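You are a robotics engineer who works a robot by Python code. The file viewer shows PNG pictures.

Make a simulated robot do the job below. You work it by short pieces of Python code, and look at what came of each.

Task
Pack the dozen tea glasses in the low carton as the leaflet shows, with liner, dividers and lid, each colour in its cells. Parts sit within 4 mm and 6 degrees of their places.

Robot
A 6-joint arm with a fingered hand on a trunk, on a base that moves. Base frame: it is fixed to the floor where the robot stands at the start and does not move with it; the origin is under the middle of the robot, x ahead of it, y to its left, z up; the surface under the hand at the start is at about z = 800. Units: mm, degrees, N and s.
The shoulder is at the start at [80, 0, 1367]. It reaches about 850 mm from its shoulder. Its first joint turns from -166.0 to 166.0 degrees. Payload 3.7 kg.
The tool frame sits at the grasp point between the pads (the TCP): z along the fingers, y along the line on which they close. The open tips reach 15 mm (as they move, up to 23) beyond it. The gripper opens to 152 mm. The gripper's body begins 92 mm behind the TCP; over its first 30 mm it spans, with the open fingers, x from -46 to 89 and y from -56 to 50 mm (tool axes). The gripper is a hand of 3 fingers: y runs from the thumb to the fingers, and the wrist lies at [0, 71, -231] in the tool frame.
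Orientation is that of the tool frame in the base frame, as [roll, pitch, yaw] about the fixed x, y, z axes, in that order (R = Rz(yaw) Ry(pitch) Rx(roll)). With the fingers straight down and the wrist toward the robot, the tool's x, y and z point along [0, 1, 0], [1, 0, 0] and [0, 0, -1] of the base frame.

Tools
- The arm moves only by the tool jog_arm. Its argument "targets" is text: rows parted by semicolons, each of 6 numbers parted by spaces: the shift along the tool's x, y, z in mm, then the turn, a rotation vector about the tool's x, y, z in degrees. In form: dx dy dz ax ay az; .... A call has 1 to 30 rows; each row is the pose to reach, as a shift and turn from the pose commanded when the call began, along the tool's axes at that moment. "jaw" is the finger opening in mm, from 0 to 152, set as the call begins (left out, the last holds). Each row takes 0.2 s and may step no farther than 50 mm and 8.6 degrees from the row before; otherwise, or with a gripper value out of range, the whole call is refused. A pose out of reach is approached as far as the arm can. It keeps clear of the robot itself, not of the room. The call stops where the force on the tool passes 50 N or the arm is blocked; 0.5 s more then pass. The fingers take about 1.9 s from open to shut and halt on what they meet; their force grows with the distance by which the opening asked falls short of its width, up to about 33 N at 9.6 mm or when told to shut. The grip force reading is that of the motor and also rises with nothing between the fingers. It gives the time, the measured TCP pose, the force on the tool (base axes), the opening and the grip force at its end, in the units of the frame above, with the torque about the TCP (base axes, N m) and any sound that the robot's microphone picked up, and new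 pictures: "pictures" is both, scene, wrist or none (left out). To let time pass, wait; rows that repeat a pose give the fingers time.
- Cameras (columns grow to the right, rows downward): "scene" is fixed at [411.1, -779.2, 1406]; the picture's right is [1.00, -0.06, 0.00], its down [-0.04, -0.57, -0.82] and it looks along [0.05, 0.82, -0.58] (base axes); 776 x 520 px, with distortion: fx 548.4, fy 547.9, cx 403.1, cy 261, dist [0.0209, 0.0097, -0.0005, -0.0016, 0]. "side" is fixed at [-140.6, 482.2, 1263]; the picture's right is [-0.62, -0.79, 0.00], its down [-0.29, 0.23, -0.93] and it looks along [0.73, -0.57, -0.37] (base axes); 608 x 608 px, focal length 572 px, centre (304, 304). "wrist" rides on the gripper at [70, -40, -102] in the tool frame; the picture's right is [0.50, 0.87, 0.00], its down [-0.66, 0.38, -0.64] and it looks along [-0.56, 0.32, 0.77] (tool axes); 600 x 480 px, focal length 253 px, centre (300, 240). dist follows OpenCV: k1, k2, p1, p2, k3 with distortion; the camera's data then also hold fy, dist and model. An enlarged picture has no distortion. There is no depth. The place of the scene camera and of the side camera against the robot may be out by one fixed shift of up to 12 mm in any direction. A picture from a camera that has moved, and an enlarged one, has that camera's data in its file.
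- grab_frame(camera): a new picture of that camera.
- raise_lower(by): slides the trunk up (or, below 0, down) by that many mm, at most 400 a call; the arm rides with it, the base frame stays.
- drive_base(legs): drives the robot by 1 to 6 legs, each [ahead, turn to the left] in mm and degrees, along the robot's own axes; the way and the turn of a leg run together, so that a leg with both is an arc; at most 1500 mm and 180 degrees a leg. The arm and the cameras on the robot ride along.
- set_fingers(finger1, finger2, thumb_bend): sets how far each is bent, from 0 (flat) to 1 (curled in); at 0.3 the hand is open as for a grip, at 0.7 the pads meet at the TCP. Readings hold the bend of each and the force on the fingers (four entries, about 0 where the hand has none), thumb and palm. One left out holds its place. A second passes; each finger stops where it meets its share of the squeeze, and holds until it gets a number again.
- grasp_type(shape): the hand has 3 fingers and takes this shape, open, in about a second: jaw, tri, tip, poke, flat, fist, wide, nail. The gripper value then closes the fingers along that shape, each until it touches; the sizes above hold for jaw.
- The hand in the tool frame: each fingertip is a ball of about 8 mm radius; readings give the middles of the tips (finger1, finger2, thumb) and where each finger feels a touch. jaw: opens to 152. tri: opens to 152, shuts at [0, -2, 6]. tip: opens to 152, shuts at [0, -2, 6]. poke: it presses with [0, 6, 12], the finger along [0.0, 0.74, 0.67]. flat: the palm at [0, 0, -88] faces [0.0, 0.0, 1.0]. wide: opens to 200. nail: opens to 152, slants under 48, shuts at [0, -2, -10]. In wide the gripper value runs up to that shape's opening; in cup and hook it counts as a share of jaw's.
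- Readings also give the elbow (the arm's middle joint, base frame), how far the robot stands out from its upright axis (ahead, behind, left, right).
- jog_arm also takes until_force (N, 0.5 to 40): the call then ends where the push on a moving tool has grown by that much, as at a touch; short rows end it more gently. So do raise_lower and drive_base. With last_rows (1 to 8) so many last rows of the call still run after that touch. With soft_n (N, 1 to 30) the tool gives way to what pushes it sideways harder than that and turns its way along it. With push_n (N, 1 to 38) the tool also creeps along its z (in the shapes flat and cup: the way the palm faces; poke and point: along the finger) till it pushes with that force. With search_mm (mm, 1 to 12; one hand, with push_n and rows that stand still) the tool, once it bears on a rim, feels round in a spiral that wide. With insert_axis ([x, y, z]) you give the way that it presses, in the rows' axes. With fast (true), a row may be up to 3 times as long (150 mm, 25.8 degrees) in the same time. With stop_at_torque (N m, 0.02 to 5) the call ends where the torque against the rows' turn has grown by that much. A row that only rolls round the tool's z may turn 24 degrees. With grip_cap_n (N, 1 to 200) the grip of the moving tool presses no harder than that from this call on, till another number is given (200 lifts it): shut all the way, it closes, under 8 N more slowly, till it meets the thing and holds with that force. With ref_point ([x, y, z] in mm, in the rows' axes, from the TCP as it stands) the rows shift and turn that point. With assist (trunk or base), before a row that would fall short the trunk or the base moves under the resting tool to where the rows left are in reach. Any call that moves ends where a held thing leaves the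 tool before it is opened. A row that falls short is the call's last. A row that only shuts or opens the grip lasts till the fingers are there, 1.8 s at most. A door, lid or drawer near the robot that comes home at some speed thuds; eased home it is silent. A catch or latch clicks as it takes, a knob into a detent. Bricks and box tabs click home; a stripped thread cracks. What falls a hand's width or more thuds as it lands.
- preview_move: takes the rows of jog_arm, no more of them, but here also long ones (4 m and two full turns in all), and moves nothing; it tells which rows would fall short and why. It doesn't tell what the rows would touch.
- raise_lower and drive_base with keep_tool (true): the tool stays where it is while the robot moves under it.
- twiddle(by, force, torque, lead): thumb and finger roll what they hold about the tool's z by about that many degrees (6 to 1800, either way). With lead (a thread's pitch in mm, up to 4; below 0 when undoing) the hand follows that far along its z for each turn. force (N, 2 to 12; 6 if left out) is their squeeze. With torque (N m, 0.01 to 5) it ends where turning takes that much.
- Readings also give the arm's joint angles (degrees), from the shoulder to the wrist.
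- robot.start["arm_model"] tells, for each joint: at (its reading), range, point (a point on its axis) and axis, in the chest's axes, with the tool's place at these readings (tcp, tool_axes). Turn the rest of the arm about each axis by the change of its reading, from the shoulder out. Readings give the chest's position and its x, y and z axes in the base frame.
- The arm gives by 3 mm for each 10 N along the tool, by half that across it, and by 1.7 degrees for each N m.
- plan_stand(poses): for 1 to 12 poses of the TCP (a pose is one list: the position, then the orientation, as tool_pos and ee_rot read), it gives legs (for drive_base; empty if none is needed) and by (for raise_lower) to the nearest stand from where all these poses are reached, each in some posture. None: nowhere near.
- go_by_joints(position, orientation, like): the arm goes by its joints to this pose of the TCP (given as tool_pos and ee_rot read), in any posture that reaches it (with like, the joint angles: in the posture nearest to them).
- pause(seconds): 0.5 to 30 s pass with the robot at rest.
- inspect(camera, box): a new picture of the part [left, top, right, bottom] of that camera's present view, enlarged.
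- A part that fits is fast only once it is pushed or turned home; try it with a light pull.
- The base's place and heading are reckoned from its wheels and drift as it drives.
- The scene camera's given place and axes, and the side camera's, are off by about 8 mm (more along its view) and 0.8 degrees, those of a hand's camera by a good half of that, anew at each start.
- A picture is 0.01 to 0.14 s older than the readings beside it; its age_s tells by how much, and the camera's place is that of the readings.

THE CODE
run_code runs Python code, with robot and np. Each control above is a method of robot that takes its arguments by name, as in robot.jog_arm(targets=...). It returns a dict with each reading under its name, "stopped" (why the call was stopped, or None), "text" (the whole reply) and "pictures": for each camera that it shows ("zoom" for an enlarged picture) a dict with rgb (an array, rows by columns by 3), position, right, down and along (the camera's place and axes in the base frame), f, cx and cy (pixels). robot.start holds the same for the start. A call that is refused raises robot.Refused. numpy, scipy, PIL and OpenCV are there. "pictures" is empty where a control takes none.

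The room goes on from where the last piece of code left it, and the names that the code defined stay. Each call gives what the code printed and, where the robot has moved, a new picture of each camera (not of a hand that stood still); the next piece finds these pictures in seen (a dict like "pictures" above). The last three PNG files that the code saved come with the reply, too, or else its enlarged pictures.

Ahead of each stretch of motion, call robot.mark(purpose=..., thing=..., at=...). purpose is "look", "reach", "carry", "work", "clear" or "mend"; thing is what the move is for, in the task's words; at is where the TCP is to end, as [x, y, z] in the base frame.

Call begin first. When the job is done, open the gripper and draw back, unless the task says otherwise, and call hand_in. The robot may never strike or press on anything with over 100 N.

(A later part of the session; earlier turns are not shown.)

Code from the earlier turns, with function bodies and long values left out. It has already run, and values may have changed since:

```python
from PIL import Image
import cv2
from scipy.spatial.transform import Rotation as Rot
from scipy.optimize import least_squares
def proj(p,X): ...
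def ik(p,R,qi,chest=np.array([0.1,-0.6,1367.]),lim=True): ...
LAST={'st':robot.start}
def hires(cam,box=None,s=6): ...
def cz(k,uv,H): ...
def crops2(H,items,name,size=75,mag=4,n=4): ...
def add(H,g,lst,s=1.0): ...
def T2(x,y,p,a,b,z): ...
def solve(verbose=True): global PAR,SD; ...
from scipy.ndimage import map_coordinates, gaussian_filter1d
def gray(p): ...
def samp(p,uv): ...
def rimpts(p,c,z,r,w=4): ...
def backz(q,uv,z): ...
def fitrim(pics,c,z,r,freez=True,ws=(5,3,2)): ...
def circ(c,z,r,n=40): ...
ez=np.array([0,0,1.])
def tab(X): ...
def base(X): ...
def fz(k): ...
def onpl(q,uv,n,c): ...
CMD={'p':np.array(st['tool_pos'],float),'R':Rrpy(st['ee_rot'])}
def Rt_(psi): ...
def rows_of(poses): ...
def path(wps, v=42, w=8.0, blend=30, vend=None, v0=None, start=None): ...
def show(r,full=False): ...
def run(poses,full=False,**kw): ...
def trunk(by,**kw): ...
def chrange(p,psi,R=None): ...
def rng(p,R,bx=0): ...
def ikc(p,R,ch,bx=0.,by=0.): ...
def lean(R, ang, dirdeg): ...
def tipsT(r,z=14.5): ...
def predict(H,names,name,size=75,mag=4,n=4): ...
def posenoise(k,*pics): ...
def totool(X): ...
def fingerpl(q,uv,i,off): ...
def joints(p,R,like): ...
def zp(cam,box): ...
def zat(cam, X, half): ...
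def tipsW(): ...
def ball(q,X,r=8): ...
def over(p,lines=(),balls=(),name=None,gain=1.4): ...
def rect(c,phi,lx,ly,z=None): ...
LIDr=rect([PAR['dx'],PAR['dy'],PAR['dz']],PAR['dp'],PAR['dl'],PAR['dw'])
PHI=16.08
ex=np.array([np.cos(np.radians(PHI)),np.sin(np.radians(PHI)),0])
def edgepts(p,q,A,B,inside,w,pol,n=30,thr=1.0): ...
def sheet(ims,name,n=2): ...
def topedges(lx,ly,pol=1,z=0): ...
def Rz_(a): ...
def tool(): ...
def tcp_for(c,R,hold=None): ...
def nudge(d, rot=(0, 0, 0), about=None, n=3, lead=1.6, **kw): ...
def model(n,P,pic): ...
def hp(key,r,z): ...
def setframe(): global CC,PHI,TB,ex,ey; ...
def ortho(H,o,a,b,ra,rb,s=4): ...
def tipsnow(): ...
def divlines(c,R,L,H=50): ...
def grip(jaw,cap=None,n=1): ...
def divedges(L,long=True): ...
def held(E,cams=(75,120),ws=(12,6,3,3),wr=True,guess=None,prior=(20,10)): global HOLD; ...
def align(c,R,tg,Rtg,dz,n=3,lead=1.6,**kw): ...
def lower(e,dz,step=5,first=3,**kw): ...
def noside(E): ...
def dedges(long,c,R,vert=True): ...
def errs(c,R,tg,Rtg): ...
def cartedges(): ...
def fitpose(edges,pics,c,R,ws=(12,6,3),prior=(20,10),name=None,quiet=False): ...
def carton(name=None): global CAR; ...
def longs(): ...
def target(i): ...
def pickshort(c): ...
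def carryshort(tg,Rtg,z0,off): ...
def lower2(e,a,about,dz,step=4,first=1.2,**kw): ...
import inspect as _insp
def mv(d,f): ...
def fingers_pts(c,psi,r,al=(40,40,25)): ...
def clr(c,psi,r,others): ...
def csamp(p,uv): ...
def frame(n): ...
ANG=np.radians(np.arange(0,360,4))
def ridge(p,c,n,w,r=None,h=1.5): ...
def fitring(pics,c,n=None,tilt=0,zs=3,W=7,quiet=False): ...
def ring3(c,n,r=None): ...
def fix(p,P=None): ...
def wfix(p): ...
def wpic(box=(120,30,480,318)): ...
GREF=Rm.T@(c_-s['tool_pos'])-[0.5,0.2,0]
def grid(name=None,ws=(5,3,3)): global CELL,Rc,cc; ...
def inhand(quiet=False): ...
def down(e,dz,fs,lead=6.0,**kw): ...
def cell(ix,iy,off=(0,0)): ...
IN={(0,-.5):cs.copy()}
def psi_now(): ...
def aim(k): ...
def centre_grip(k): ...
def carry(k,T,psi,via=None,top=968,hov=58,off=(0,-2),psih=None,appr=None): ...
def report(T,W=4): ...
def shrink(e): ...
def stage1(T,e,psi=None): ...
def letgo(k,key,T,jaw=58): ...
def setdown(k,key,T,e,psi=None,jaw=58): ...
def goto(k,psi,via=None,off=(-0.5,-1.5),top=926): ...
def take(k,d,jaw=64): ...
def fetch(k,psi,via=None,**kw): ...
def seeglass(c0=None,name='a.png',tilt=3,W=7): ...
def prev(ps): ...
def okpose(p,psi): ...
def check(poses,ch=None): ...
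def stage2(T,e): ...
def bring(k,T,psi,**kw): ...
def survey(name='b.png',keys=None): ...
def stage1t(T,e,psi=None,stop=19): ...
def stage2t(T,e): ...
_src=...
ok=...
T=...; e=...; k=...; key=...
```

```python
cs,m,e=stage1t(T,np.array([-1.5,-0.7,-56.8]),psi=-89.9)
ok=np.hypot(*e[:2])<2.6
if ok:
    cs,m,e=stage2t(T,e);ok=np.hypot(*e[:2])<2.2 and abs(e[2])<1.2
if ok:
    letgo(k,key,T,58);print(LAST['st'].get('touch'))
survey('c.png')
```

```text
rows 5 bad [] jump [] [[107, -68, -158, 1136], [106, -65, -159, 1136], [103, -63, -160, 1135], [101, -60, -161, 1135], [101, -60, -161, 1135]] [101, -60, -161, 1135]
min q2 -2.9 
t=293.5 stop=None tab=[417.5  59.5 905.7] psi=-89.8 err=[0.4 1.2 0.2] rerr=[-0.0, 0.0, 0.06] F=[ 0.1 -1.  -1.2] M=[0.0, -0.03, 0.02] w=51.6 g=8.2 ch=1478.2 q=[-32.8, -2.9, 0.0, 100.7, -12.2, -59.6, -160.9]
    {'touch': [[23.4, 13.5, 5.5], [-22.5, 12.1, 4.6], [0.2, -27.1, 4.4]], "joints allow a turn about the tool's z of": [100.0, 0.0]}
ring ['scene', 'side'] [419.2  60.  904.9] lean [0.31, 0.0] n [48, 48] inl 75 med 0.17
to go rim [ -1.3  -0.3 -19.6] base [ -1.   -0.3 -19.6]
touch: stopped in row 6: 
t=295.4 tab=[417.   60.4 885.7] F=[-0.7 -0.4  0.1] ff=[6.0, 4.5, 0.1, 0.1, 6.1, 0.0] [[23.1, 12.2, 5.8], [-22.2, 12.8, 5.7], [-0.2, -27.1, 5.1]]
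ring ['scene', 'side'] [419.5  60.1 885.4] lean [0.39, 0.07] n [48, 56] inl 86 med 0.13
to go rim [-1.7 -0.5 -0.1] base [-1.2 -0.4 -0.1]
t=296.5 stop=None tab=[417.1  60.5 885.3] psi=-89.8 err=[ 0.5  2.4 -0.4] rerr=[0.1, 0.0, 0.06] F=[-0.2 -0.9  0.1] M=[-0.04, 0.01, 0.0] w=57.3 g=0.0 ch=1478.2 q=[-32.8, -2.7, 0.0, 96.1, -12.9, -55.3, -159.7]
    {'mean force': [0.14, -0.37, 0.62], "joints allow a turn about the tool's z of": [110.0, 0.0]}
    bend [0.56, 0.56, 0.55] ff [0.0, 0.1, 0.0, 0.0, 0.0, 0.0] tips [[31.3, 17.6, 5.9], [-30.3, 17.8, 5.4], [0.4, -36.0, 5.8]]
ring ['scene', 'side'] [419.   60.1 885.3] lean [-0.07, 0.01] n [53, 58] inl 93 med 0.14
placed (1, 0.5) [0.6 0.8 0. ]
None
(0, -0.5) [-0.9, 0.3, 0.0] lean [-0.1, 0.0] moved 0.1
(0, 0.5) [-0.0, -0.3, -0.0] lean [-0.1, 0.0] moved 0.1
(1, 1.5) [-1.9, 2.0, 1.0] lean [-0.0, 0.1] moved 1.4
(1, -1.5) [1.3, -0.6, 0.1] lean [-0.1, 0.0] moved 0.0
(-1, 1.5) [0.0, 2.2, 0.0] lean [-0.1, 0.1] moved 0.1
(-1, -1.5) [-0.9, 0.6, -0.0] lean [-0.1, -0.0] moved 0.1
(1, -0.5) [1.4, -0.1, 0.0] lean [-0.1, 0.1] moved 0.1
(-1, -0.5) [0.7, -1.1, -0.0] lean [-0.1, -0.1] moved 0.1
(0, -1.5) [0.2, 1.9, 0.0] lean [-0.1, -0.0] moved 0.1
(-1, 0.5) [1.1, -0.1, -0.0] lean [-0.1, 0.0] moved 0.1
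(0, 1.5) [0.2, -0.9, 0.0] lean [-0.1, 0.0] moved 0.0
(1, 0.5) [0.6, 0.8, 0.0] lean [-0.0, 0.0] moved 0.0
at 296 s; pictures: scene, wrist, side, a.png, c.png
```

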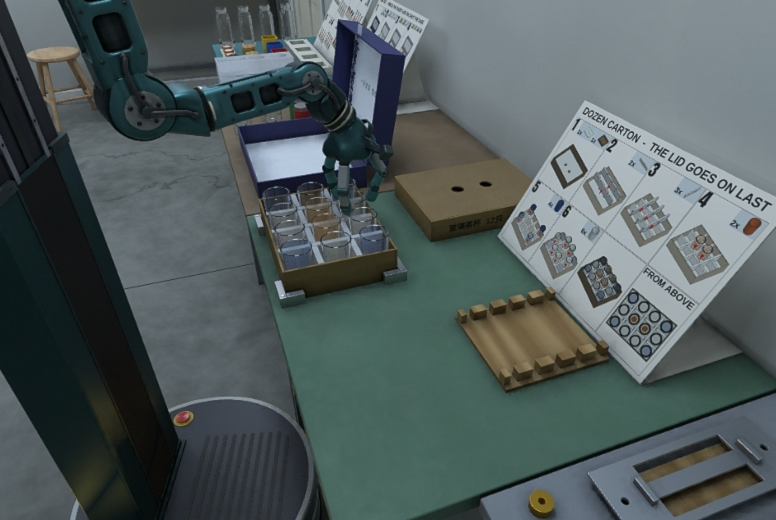

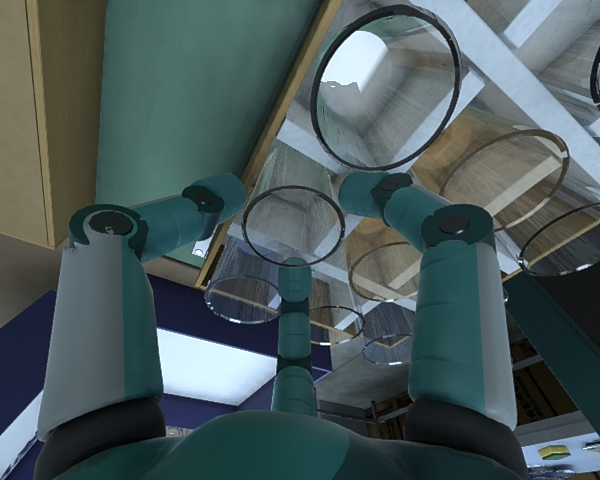

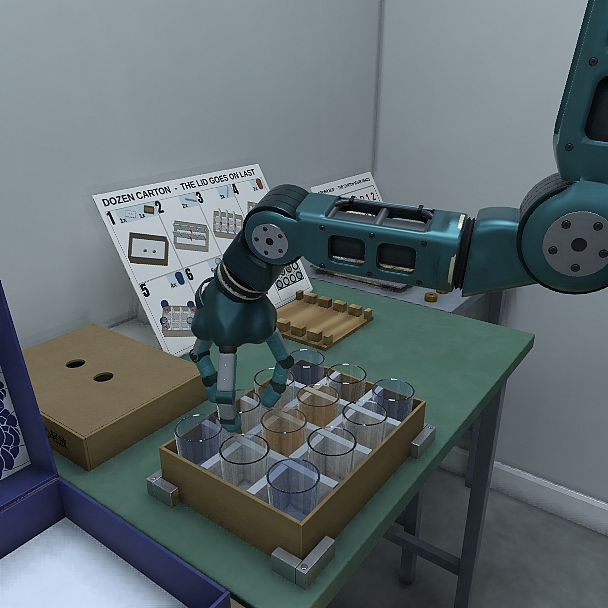

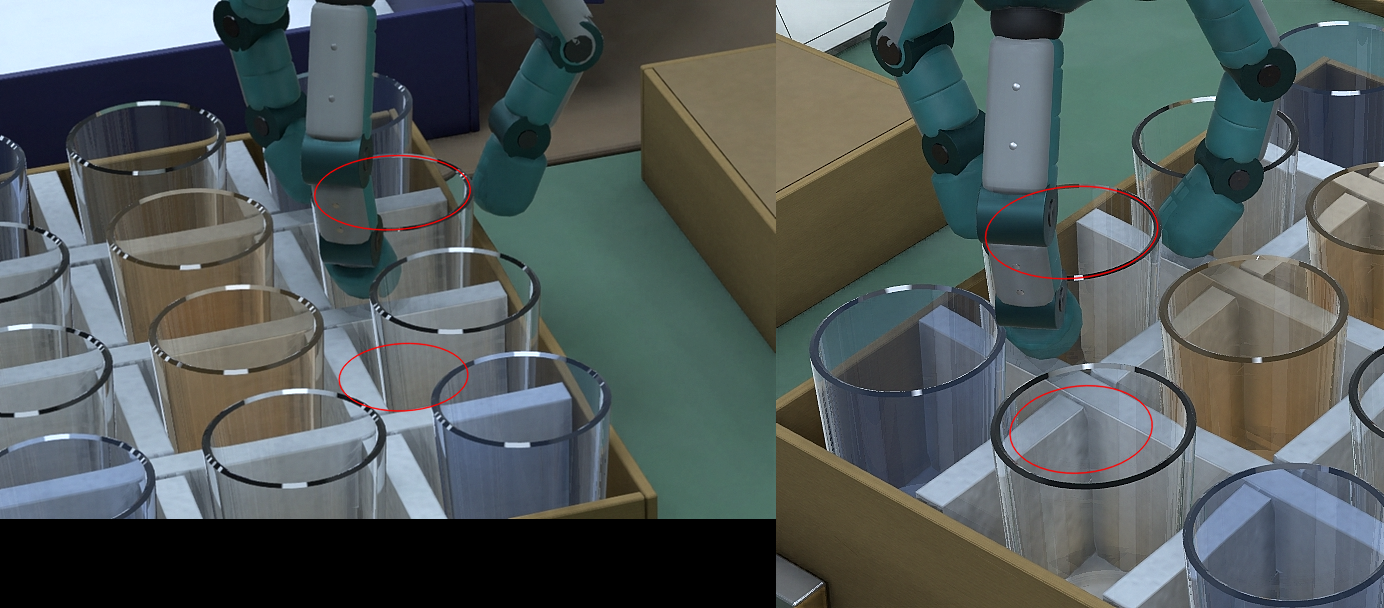

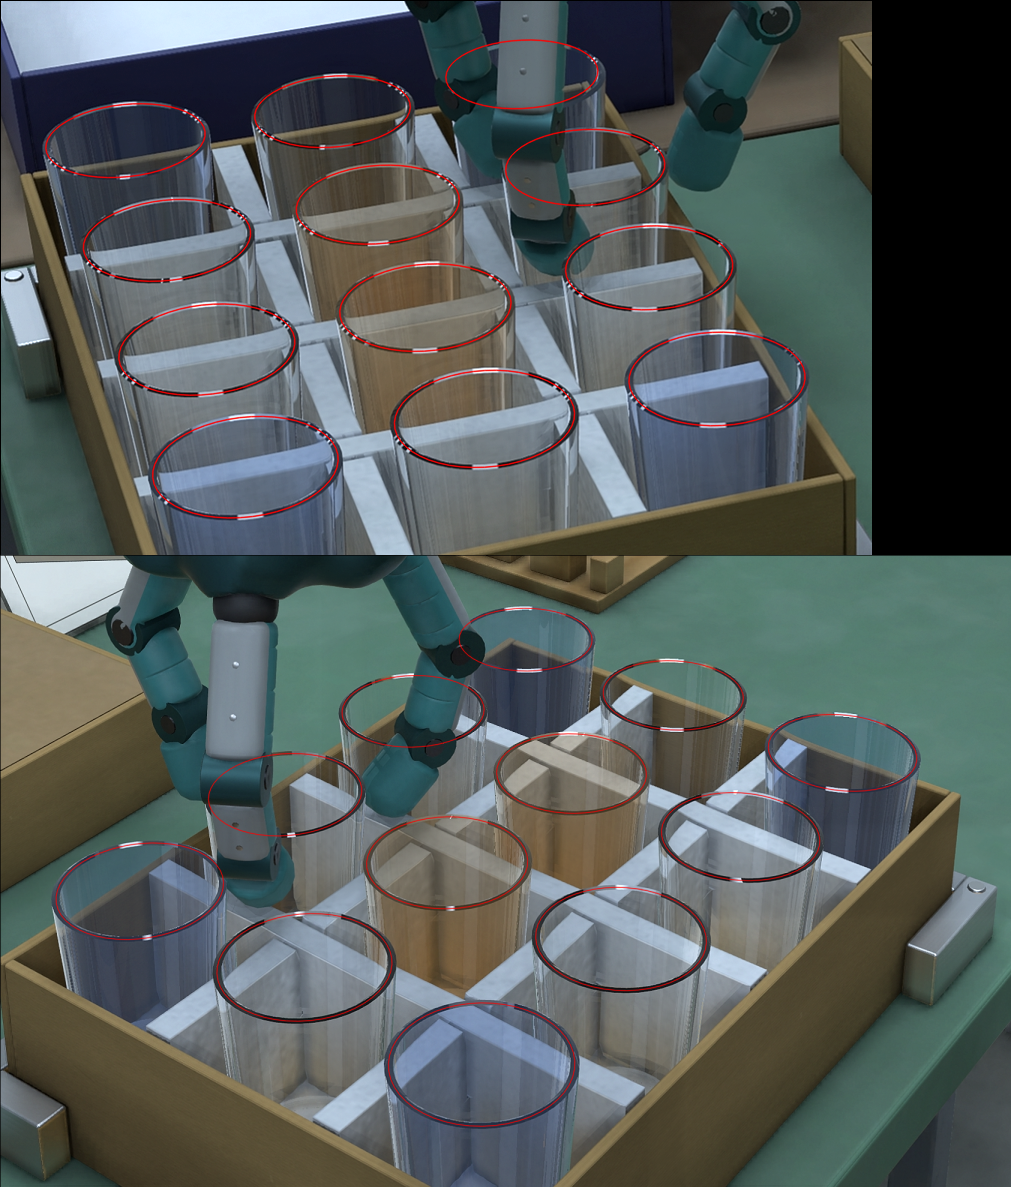

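```python
for nm,psi in (('B',-210),('A',30)):
    for tau in (0,5,10,15,20,25):
        o=[]
        for z in (895,918,947,958):
            s=ikc(base([350+17*np.cos(np.radians(tau))-6*np.sin(np.radians(tau)),26,z]),lean(Rt_(psi),tau,180),1478.5);o.append((round(s['q6']),round(s['q2']),round(s['q7'])))
        print(nm,tau,o)
for tau in(5,10,15,20):
    print(tau,'B pick',rng((692,84+17,854),lean(Rt_(-120),tau,-90)),'A pick',rng((692,84-17,854),lean(Rt_(-60),tau,90)))
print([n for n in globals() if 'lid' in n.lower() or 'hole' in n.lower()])
hs=hires('scene',[385,150,545,250]);hd=hires('side',[0,310,230,480])
Image.fromarray(hs['rgb']).save('a.png');Image.fromarray(hd['rgb']).save('b.png')
print(robot.start['arm_model'])
```

```text
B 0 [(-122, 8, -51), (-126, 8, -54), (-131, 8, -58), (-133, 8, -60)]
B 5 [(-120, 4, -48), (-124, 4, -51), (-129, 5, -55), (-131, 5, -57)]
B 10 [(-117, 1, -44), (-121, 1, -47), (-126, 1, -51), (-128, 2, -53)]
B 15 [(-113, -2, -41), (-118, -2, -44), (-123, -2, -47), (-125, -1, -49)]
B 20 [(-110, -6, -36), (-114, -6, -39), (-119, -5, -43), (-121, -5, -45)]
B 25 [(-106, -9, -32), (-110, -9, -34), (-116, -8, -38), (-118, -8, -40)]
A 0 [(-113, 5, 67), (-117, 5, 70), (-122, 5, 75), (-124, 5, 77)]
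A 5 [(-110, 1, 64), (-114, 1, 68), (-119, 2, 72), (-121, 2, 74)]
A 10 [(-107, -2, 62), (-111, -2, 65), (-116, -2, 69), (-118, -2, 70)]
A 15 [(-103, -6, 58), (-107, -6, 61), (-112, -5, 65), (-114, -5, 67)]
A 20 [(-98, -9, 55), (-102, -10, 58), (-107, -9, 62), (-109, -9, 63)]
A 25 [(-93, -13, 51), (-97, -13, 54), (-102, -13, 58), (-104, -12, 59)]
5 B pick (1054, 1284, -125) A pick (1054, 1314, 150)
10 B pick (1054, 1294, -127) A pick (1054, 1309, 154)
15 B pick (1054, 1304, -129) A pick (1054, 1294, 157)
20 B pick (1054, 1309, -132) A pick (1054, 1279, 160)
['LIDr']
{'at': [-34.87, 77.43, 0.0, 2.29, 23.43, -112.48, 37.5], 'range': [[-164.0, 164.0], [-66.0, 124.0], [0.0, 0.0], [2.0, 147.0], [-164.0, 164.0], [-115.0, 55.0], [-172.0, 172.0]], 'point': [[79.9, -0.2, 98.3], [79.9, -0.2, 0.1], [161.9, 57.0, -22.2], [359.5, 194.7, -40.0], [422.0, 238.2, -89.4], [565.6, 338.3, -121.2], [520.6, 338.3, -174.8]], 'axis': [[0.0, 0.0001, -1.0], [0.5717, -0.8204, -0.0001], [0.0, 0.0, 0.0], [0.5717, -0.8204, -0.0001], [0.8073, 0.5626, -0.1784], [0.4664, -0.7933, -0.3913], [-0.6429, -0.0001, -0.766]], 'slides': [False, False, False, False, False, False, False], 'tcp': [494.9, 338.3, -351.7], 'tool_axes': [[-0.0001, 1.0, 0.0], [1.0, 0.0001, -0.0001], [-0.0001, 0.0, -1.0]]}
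at 296 s; pictures: a.png, b.png
```

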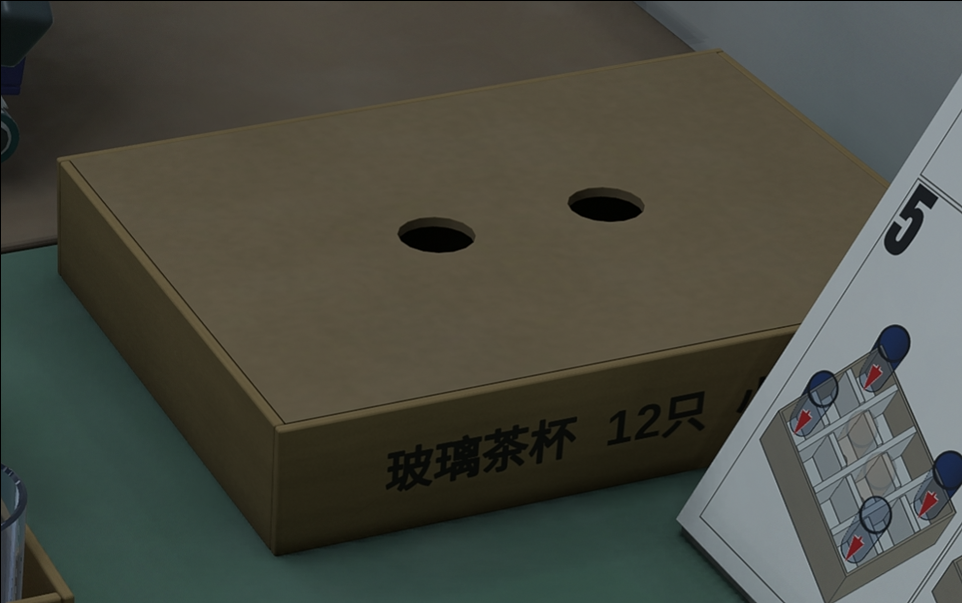

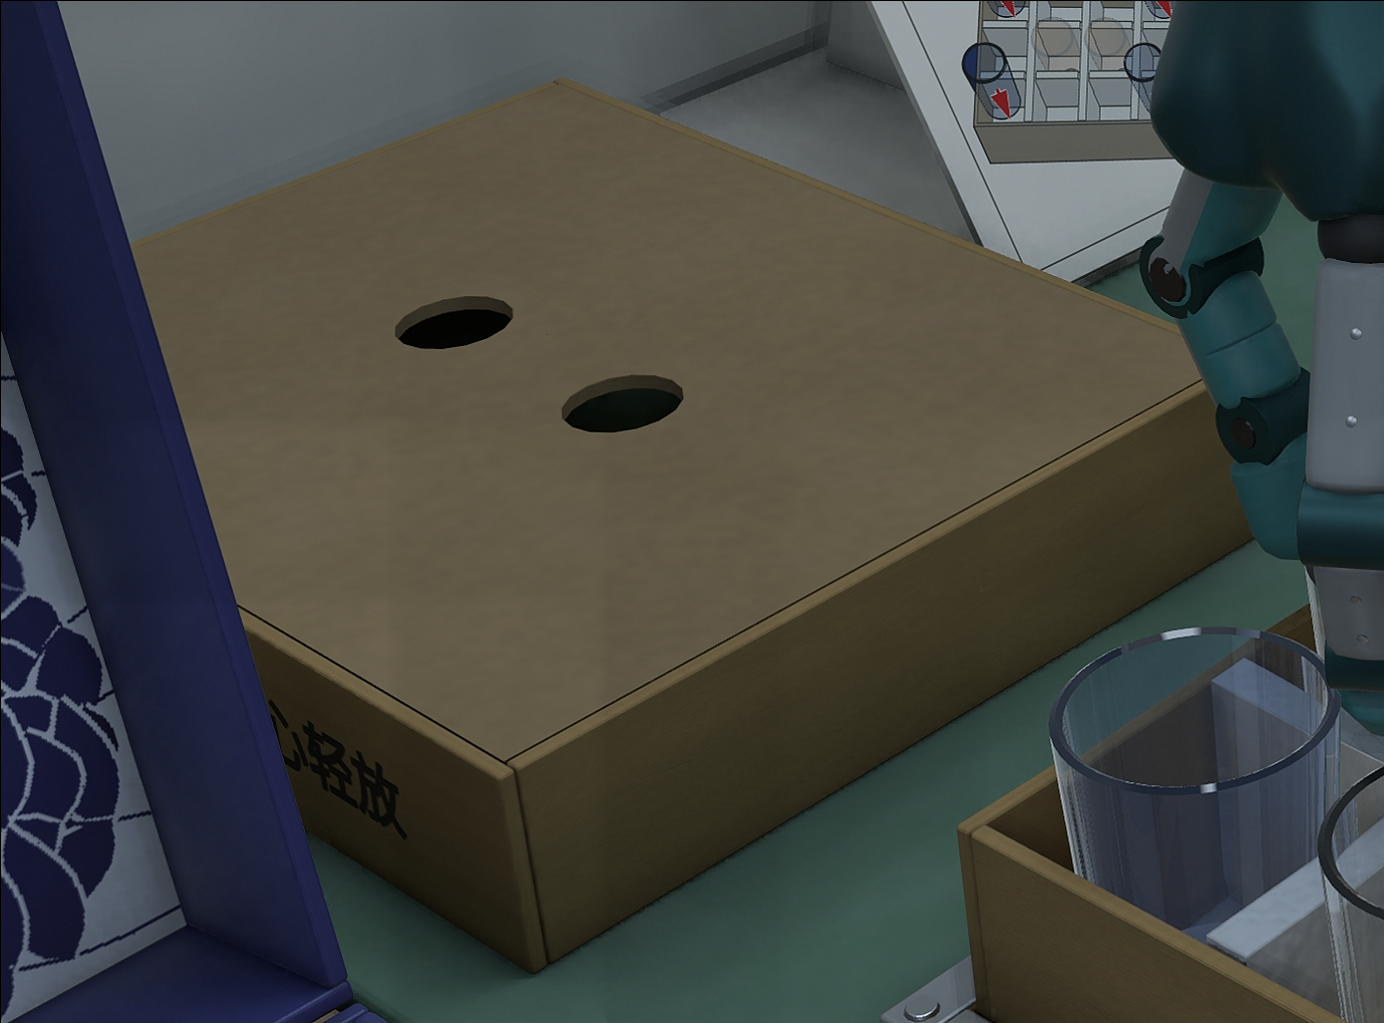

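```python
AM=robot.start['arm_model'];_PT=np.array(AM['point']);_AX=np.array(AM['axis']);_q0=np.array(AM['at']);_T0=np.array(AM['tcp']);_R0=np.array(AM['tool_axes']).T
def fk(q,chest=np.array([0.1,-0.6,1367.]),pts=False):
    R=np.eye(3);t=np.zeros(3);P=[]
    for i in range(7):
        P.append(R@_PT[i]+t+chest)
        if i==2: continue
        Ri=Rot.from_rotvec(_AX[i]/np.linalg.norm(_AX[i])*np.radians(q[i]-_q0[i])).as_matrix()
        t=t+R@(_PT[i]-Ri@_PT[i]);R=R@Ri
    return (R@_T0+t+chest,R@_R0,np.array(P)) if pts else (R@_T0+t+chest,R@_R0)
CH=np.array(LAST['st']['chest position']);print(tab(fk(LAST['st']['joint angles'],CH)[0]))
LX,LY,LH=210.5,279.5,49.0
def holeedges(r=12,n=12,z=0):
    E=[]
    for s in(-1,1):
        a_=np.linspace(0,2*np.pi,n+1);k_=r*(1+1/np.cos(np.pi/n))/2/1.0*1.0
        P=[np.array([k_*np.cos(t)*0.99,s*33.9+k_*np.sin(t)*0.99,z]) for t in a_]
        E+=[(tuple(P[i]),tuple(P[i+1]),tuple(-(P[i]+P[i+1])/2+[0,s*33.9,z]),0) for i in range(n)]
    return E
cl=LIDr[:4].mean(0);Rl=Rz_(PHI-90)
EL=topedges(LX,LY,0)
cl,Rl=fitpose(EL,[hs,hd],cl,Rl,ws=(8,4,3),prior=(5,5,2,0,0,2),name='a.png')
def hole(p,c,r=12,w=3):
    q=fix(p);c=c.copy()
    for w in (3,2,1.2):
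        rr=np.arange(r-w,r+w,0.05);X=c+np.stack([np.outer(np.cos(ANG),rr),np.outer(np.sin(ANG),rr),np.zeros((len(ANG),len(rr)))],-1)
        I=csamp(p,proj(q,X)).mean(-1);Gd=gaussian_filter1d(I,4,axis=1,order=1,mode='nearest');j=Gd.argmax(1);P=X[np.arange(len(ANG)),j]
        s=least_squares(lambda y:np.r_[np.linalg.norm(P[:,:2]-y[:2],axis=1)-y[2],(y[2]-12)*1],np.r_[c[:2],12],loss='cauchy',f_scale=0.2);c[:2]=s.x[:2]
    return c,s.x[2],np.median(np.abs(s.fun))
for s_ in(-1,1):
    for p in(hs,hd):
        h_=hole(p,cl+Rl@[0,s_*33.9,0]);print(p['cam'],tab(h_[0]),np.round(h_[1:],2),tab(cl+Rl@[0,s_*33.9,0]))
TAU=14.
Rp=lean(Rt_(-60),TAU,90)
ph=base([692,68,854+24+181]);qb,er=ik(ph,Rp,[-25,45,0,30,20,-60,157],CH);print(qb.round(1),er)
def sim(qa,qb):
    for t in np.linspace(0,1,11):
        q=np.array(qa)*(1-t)+np.array(qb)*t;p,R,P=fk(q,CH,True)
        Hs=np.array([p+R@np.array(v) for v in ([32,18,15],[-32,18,15],[0,-37,15],[55,32,-35],[-55,32,-35],[0,-63,-35],[85,-48,-105],[55,0,-110],[-55,0,-110],[0,55,-110],[0,-55,-110])]);Ht=tab(Hs)
        print(round(t,1),tab(p).round(),'min',Ht.min(0).round(),'max',Ht.max(0).round())
pa=base([430,50,935]);qa,er=ik(pa,Rt_(-90),LAST['st']['joint angles'],CH);print(qa.round(1),er);sim(qa,qb)
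```

```text
[417.6  60.  885.6]
fit [692.   84.5 848.5] yaw -90.09 top leans [0.0, 0.0] n 189 inl 116 med 0.62
scene [658.8  84.7 848.5] [12.9  0. ] [658.1  84.5 848.5]
side [659.1  84.7 848.5] [13.   0.1] [658.1  84.5 848.5]
scene [726.6  84.7 848.5] [12.9  0.1] [725.9  84.4 848.5]
side [727.1  84.7 848.5] [13.   0.1] [725.9  84.4 848.5]
[-27.4  55.9   0.   36.5   1.  -57.5 156.7] 2.4191664703830226e-13
[ -30.2   -1.     0.   105.    -9.9  -65.2 -164.9] 6.286299671024497e-13
0.0 [430.  50. 935.] min [375. -35. 920.] max [ 493.  105. 1045.]
0.1 [472. 110. 943.] min [415. -18. 920.] max [ 527.  157. 1065.]
0.2 [533. 154. 971.] min [464.  23. 947.] max [ 565.  189. 1086.]
0.3 [ 603.  171. 1009.] min [497.  57. 980.] max [ 630.  198. 1101.]
0.4 [ 670.  157. 1046.] min [ 536.   63. 1004.] max [ 702.  195. 1129.]
0.5 [ 722.  119. 1072.] min [ 591.   41. 1019.] max [ 748.  169. 1151.]
0.6 [ 750.   73. 1082.] min [ 633.   16. 1032.] max [ 774.  180. 1162.]
0.7 [ 753.   34. 1077.] min [ 632.   -7. 1042.] max [ 785.  164. 1164.]
0.8 [ 737.   17. 1065.] min [ 632.  -10. 1036.] max [ 766.  127. 1166.]
0.9 [ 712.   30. 1055.] min [ 642.   -5. 1033.] max [ 780.  126. 1173.]
1.0 [ 692.   68. 1059.] min [ 637.   15. 1040.] max [ 776.  141. 1177.]
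at 296 s; pictures: none, as the robot has not moved
```

```python
LC=base([692.9,84.7,848.5])
MIDT=np.array([-14.7,-8.5,6.0])
pg=LC+base([0,-3,-3])-Rp@MIDT;print('grip tcp',tab(pg),rng(tab(pg),Rp))
DT=184
ph=pg+[0,0,22+DT];qb,er=ik(ph,Rp,qb,CH);print(qb.round(1),er)
robot.mark(purpose='reach',thing='lid',at=[float(v) for v in pg])
p0=CMD['p'].copy()
ps=[(p0+[0,0,6],CMD['R']),(p0+[0,0,21],CMD['R']),(p0+base([8,-8,42]),Rt_(-93)),(p0+base([24,-26,56]),Rt_(-99)),(p0+base([34,-38,62]),Rt_(-104))]
if check(ps):
    r=run(ps);sim(r['joint angles'],qb)
    survey('c.png')
```

```text
grip tcp [692.9  66.7 855.4] (1054, 1299, 157)
[-27.3  56.    0.   36.6   1.1 -57.9 156.5] 1.8884952183087348e-11
rows 5 bad [] jump [] [[98, -57, -160, 1135], [101, -60, -161, 1135], [104, -65, -160, 1136], [104, -68, -157, 1137], [104, -70, -154, 1139]] [104, -70, -154, 1139]
min q2 -3.0 
t=298.1 stop=None tab=[450.3  21.7 951.6] psi=-103.9 err=[-0.3  1.6  3.9] rerr=[0.1, -0.02, 0.06] F=[-0.  -0.7 -0.1] M=[-0.02, 0.02, 0.01] w=58.9 g=0.0 ch=1478.2 q=[-27.4, 2.5, 0.0, 104.5, -16.8, -70.4, -154.4]
    {"joints allow a turn about the tool's z of": [80.0, -10.0]}
0.0 [450.  23. 951.] min [397. -71. 936.] max [ 511.   84. 1062.]
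0.1 [501.  81. 960.] min [439. -45. 936.] max [ 547.  129. 1082.]
0.2 [565. 121. 987.] min [482.   2. 963.] max [ 590.  152. 1102.]
0.3 [ 632.  134. 1024.] min [512.  28. 994.] max [ 662.  165. 1116.]
0.4 [ 692.  120. 1060.] min [ 555.   34. 1019.] max [ 723.  163. 1143.]
0.5 [ 735.   86. 1084.] min [ 610.   18. 1032.] max [ 759.  149. 1163.]
0.6 [ 756.   45. 1092.] min [ 638.   -8. 1043.] max [ 783.  160. 1174.]
0.7 [ 755.   14. 1086.] min [ 635.  -24. 1051.] max [ 787.  146. 1174.]
0.8 [ 737.    5. 1072.] min [ 635.  -21. 1043.] max [ 766.  114. 1173.]
0.9 [ 712.   23. 1060.] min [ 643.  -11. 1038.] max [ 782.  120. 1178.]
1.0 [ 693.   67. 1061.] min [ 638.   13. 1042.] max [ 777.  140. 1180.]
(0, -0.5) [-0.9, 0.3, 0.0] lean [-0.0, -0.0] moved 0.1
(0, 0.5) [-0.0, -0.3, -0.0] lean [-0.1, 0.0] moved 0.1
(1, 1.5) [-0.9, 1.2, 0.1] lean [-0.1, 0.1] moved 0.2
(1, -1.5) [1.3, -0.6, 0.1] lean [-0.0, 0.0] moved 0.1
(-1, 1.5) [0.0, 2.2, 0.0] lean [-0.1, 0.1] moved 0.1
(-1, -1.5) [-0.9, 0.6, 0.0] lean [-0.1, -0.0] moved 0.1
(1, -0.5) [1.4, -0.1, 0.0] lean [-0.0, 0.1] moved 0.1
(-1, -0.5) [0.7, -1.1, -0.0] lean [-0.1, -0.0] moved 0.1
(0, -1.5) [0.2, 1.9, 0.0] lean [-0.1, -0.0] moved 0.1
(-1, 0.5) [1.1, -0.1, -0.0] lean [-0.1, 0.0] moved 0.1
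(0, 1.5) [0.2, -0.9, 0.0] lean [-0.1, 0.0] moved 0.0
(1, 0.5) [0.6, 0.8, 0.0] lean [-0.0, 0.1] moved 0.1
at 298 s; pictures: scene, wrist, side, c.png
```

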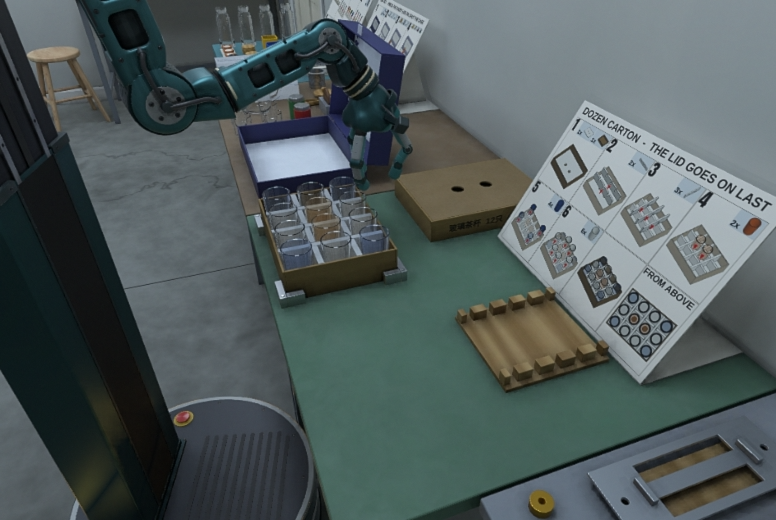

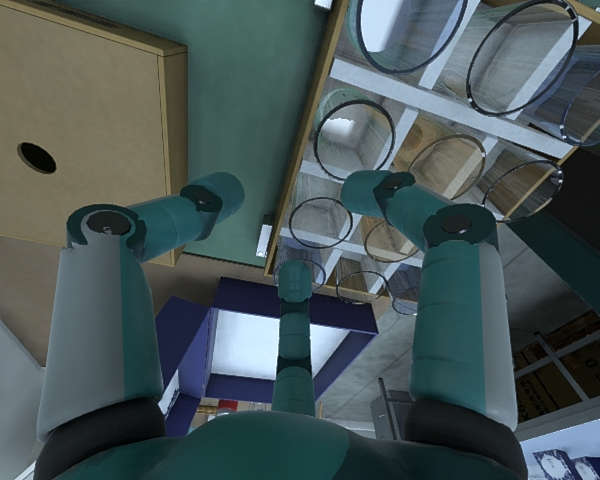

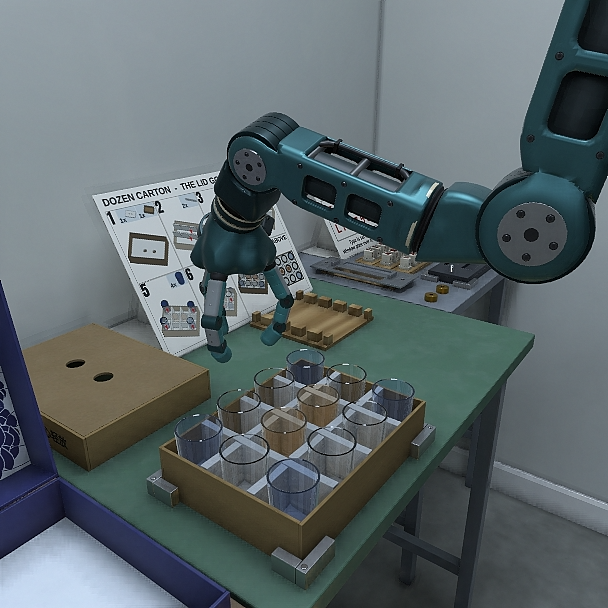

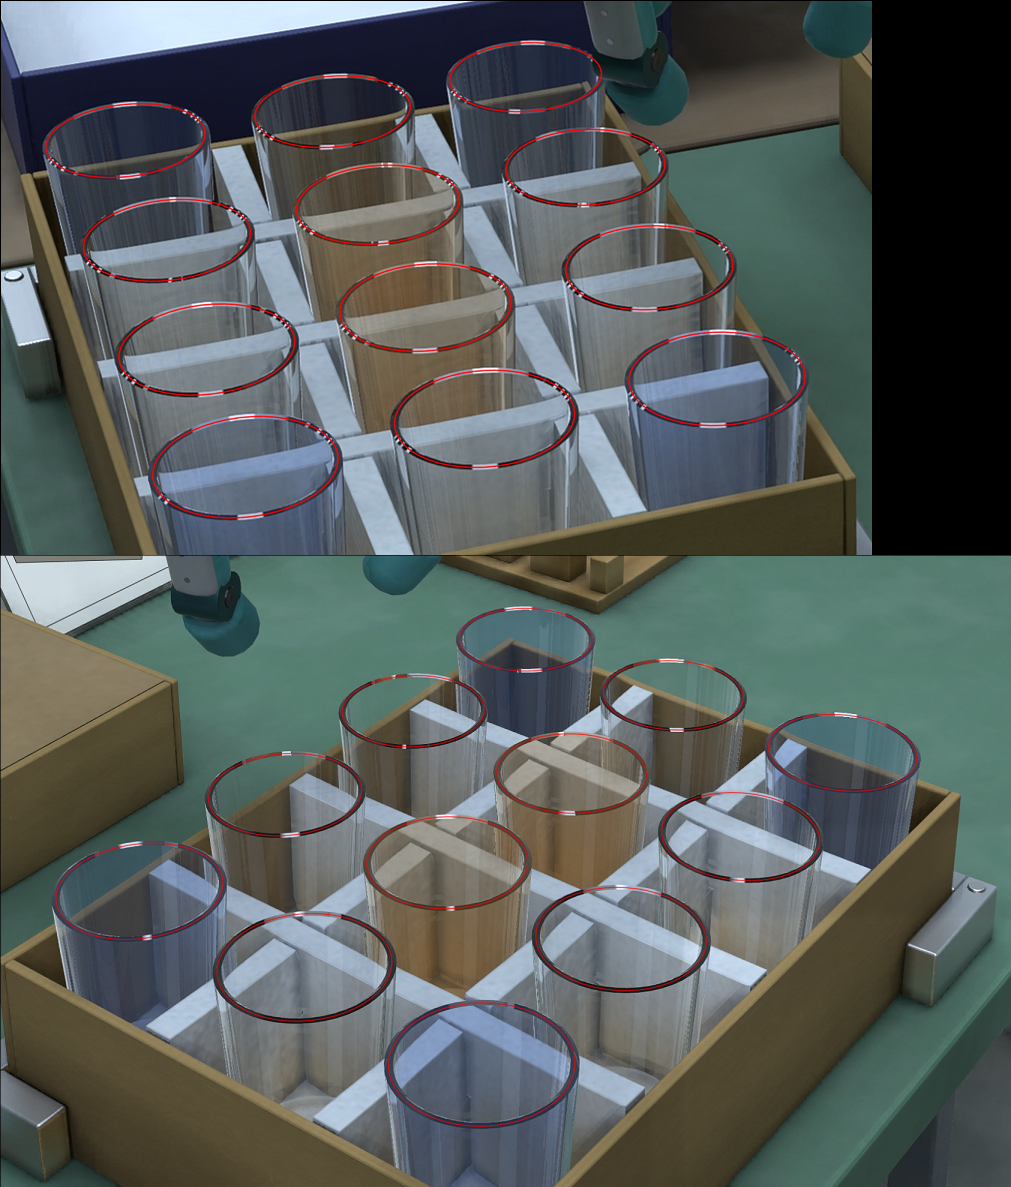

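```python
r=joints(ph,Rp,qb)
if not r['stopped']:
    r=show(robot.set_fingers(finger1=0.45,finger2=0.565,thumb_bend=0.565),True)
    r=trunk(-DT);print(r['fingertips'],tab(tipsW()))
    q=wpic((100,20,500,340))
    for s_ in(-1,1):
        h_=hole(q,LC+ex*s_*33.9,13);print(tab(h_[0]),np.round(h_[1:],2))
    pics=[zat('scene',LC+[0,0,15],44),zat('side',LC+[0,0,15],55),q]
    sheet([over(p,[ring3(LC+ex*s_*33.9,ez,13) for s_ in(-1,1)],tipsW()) for p in pics],'a.png')
```

```text
t=304.6 stop=None tab=[ 692.9   65.5 1061.6] psi=-59.2 err=[ 0.  -1.1  0.2] rerr=[-0.0, -0.01, 0.01] F=[-0.3 -0.5  0.4] M=[0.03, 0.0, 0.0] w=58.9 g=0.1 ch=1478.2 q=[-27.3, 56.1, 0.0, 36.5, 1.2, -57.8, 156.5]
    bend [0.55, 0.55, 0.54] ff [0.0, 0.1, 0.0, 0.1, 0.0, 0.0] tips [[32.0, 18.4, 6.1], [-32.3, 19.1, 5.8], [-0.2, -36.7, 5.9]]
t=305.9 stop=None tab=[ 692.7   65.8 1061.5] psi=-59.0 err=[-0.2 -0.9  0.1] rerr=[-0.14, 0.02, 0.19] F=[-0.3 -0.6  0.3] M=[0.03, 0.02, -0.01] w=62.8 g=0.1 ch=1478.2 q=[-27.4, 56.0, 0.0, 36.6, 1.1, -57.9, 156.5]
    {'mean force': [-0.04, 0.32, 0.01]}
    bend [0.46, 0.56, 0.56] ff [0.0, 0.0, 0.0, 0.1, 0.0, 0.0] tips [[47.4, 26.3, 4.9], [-29.8, 18.0, 5.8], [0.4, -35.4, 6.2]]
t=308.7 stop=None tab=[692.8  66.2 878.9] psi=-59.1 err=[-0.1 -0.5  1.5] rerr=[-0.09, -0.06, 0.11] F=[ 0.8 -0.7  0.3] M=[-0.0, 0.03, 0.0] w=64.1 g=0.0 ch=1293.2 q=[-27.4, 56.1, 0.0, 36.7, 1.1, -58.0, 156.5]
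[[48.3, 27.7, 6.6], [-29.8, 18.0, 5.8], [0.4, -35.4, 6.2]] [[693.1  10.6 886.1]
 [662.3  81.  869.2]
 [723.7  81.6 868.7]]
[658.   83.  848.5] [12.3  0.2]
[724.3  82.3 848.5] [13.6  0.1]
at 309 s; pictures: scene, wrist, side, a.png
```

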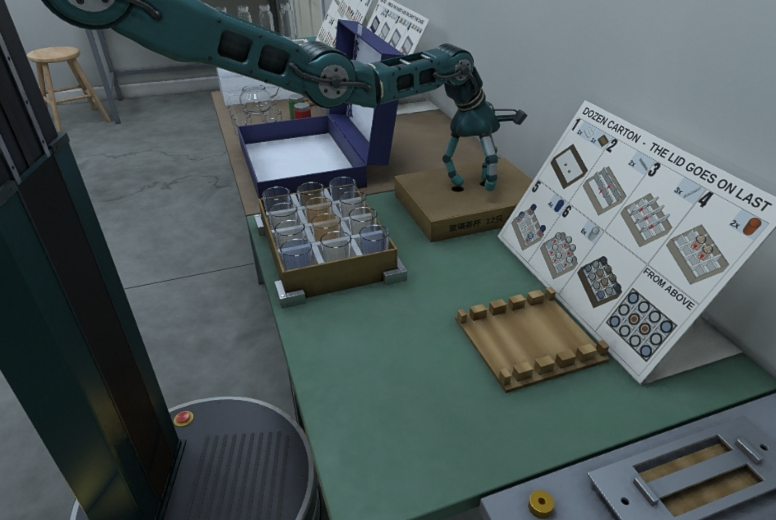

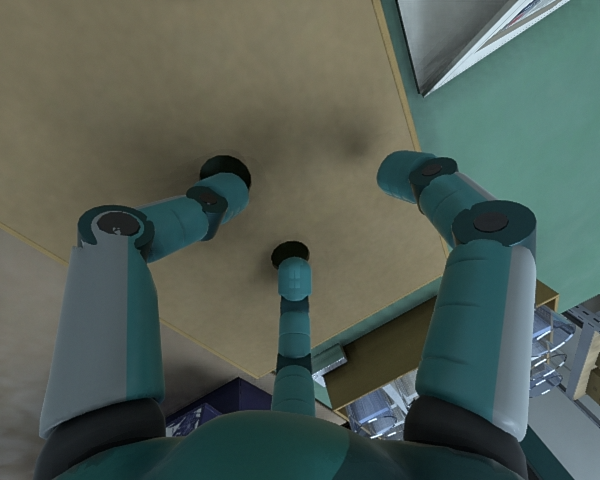

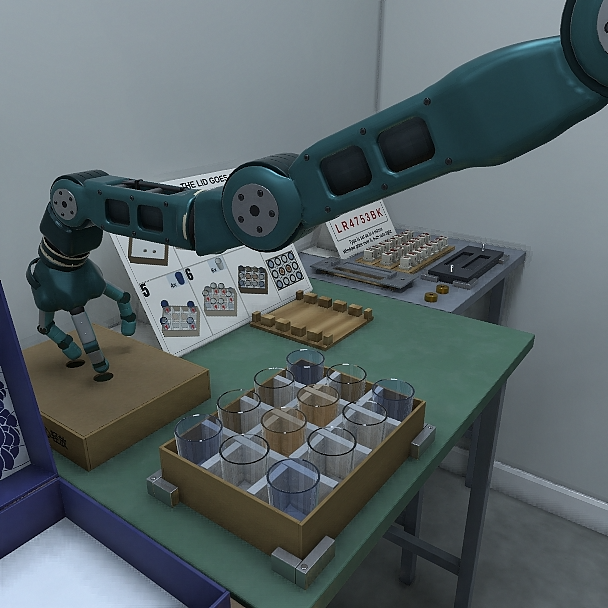

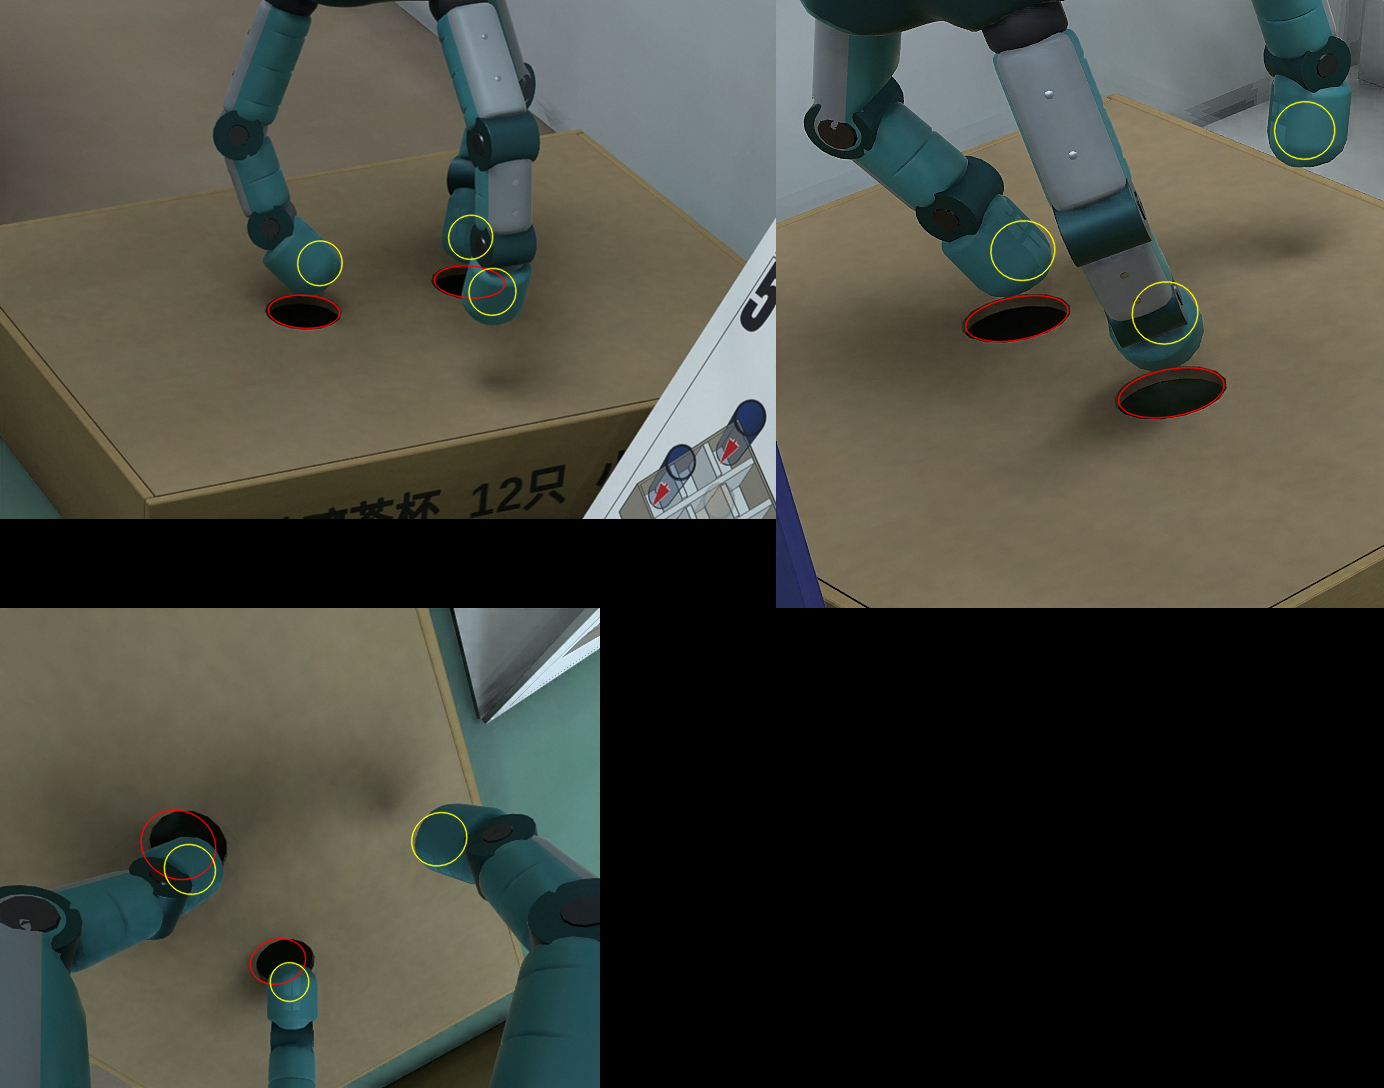

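```python
def holes2(q,c,R,zs=3):
    c=c.copy();x=np.zeros(4);qq=fix(q)
    for w_ in (4,2.5,1.5):
        U=[]
        for s_ in(-1,1):
            cc_=c+x[:3]+Rz_(x[3])@R@[0,s_*33.9,0];rr=np.arange(13-w_,13+w_,0.05)
            X=cc_+(np.outer(np.cos(ANG),R[:,0])+np.outer(np.sin(ANG),R[:,1]))[:,None]*rr[None,:,None];uv=proj(qq,X)
            I=csamp(q,uv);Gd=gaussian_filter1d(I[...,0],4,axis=1,order=1,mode='nearest');j=Gd.argmax(1);i=np.arange(len(j))
            out=I[i,np.minimum(j+12,len(rr)-1)];ok=(out[:,0]>out[:,2]+8)&(Gd[i,j]>0.25)&(I[i,np.maximum(j-12,0)][:,2]<I[i,np.maximum(j-12,0)][:,0]+6)
            u=uv[i,j][ok];U.append(((u[:,0]-qq['cx'])/qq['f'])[:,None]*qq['right']+((u[:,1]-qq['cy'])/qq['f'])[:,None]*qq['down']+qq['along'])
        def f_(y):
            r_=[]
            for s_,d_ in zip((-1,1),U):
                cc_=c+y[:3]+Rz_(y[3])@R@[0,s_*33.9,0];n_=R[:,2];o=qq['position'];r_.append(np.linalg.norm(o+d_*(((cc_-o)@n_)/(d_@n_))[:,None]-cc_,axis=1)-13)
            return np.r_[np.concatenate(r_),y[2]/zs*0.3]
        s=least_squares(f_,x,loss='cauchy',f_scale=0.25);x=s.x
    print('holes',tab(c+x[:3]),'dyaw',x[3].round(2),[len(u) for u in U],np.median(np.abs(s.fun)).round(2));return c+x[:3],Rz_(x[3])@R
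Rl=Rz_(PHI-90)
ch_,Rh_=holes2(q,LC+base([-1.5,-2,0]),Rl)
tp_,tR=tool();tw=tipsW()+tR@GREF;mid=(tw[1]+tw[2])/2;print(tab(tw),'to go',tab(ch_+base([0,-3,-3])-mid))
Image.fromarray(cv2.resize(over(q,[ring3(ch_+Rh_@[0,s_*33.9,0],ez,13) for s_ in(-1,1)],tw),None,fx=2,fy=2)).save('a.png')
```

```text
holes [691.3  81.6 849.9] dyaw 0.06 [59, 51] 0.21
[[691.3   9.5 886.9]
 [660.5  80.  870. ]
 [721.9  80.5 869.6]] to go [  0.1  -1.6 -22.8]
at 309 s; pictures: a.png
```

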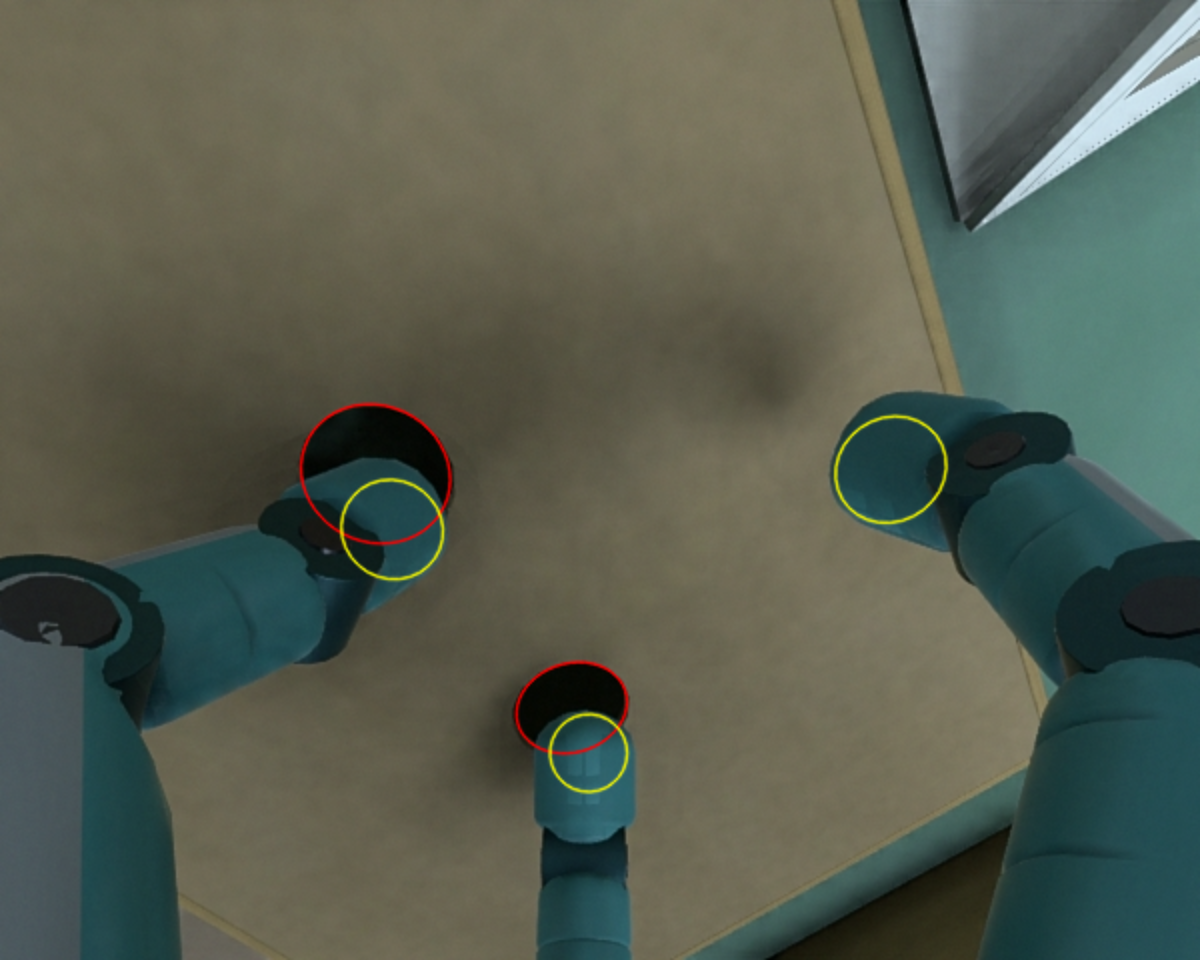

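```python
p0=CMD['p'].copy();Rk=CMD['R'].copy()
ps=[(p0+base([0,-1.3*min(1,z/8),-z]),Rk) for z in (4,9,14,18,21,23.5)]
if check(ps):
    r=run(ps,until_force=3,full=True);CMD['R']=Rk
    q=wpic((100,20,500,340));print(tab(tipsW()))
    pics=[zat('scene',LC+[0,0,10],44),zat('side',LC+[0,0,10],52),q]
    sheet([over(p,[],[]) for p in pics],'a.png')
    fitpose(EL,[zat('scene',LC,52),zat('side',LC,110)],cl,Rl,ws=(5,3),prior=(5,5,2,0,0,2))
```

```text
rows 6 bad [] jump [] [[36, -57, 157, 1133], [34, -56, 157, 1134], [32, -54, 156, 1136], [31, -53, 156, 1137], [29, -52, 156, 1139], [28, -51, 156, 1141]] [28, -51, 156, 1141]
min q2 56.2 
t=310.4 stop=None tab=[694.3  64.2 854.7] psi=-59.0 err=[ 1.4 -1.2  0.8] rerr=[-0.14, 0.02, 0.19] F=[0.2 0.1 1.1] M=[0.04, 0.05, -0.02] w=64.2 g=0.4 ch=1293.2 q=[-27.1, 57.8, 0.0, 27.7, 1.4, -50.8, 156.0]
    {'touch': [None, [-42.6, 24.2, -1.0], None], "joints allow a turn about the tool's z of": [10.0, -10.0]}
    bend [0.45, 0.56, 0.56] ff [0.0, 1.1, 0.1, 0.0, 0.0, 0.0] tips [[48.3, 27.7, 6.6], [-30.1, 16.7, 6.3], [0.4, -35.4, 6.2]]
[[694.7   8.6 861.9]
 [664.8  79.8 844.3]
 [725.1  79.6 844.4]]
fit [692.1  84.7 848.5] yaw -90.02 top leans [0.0, 0.0] n 186 inl 129 med 0.45
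at 310 s; pictures: scene, wrist, side, a.png
```

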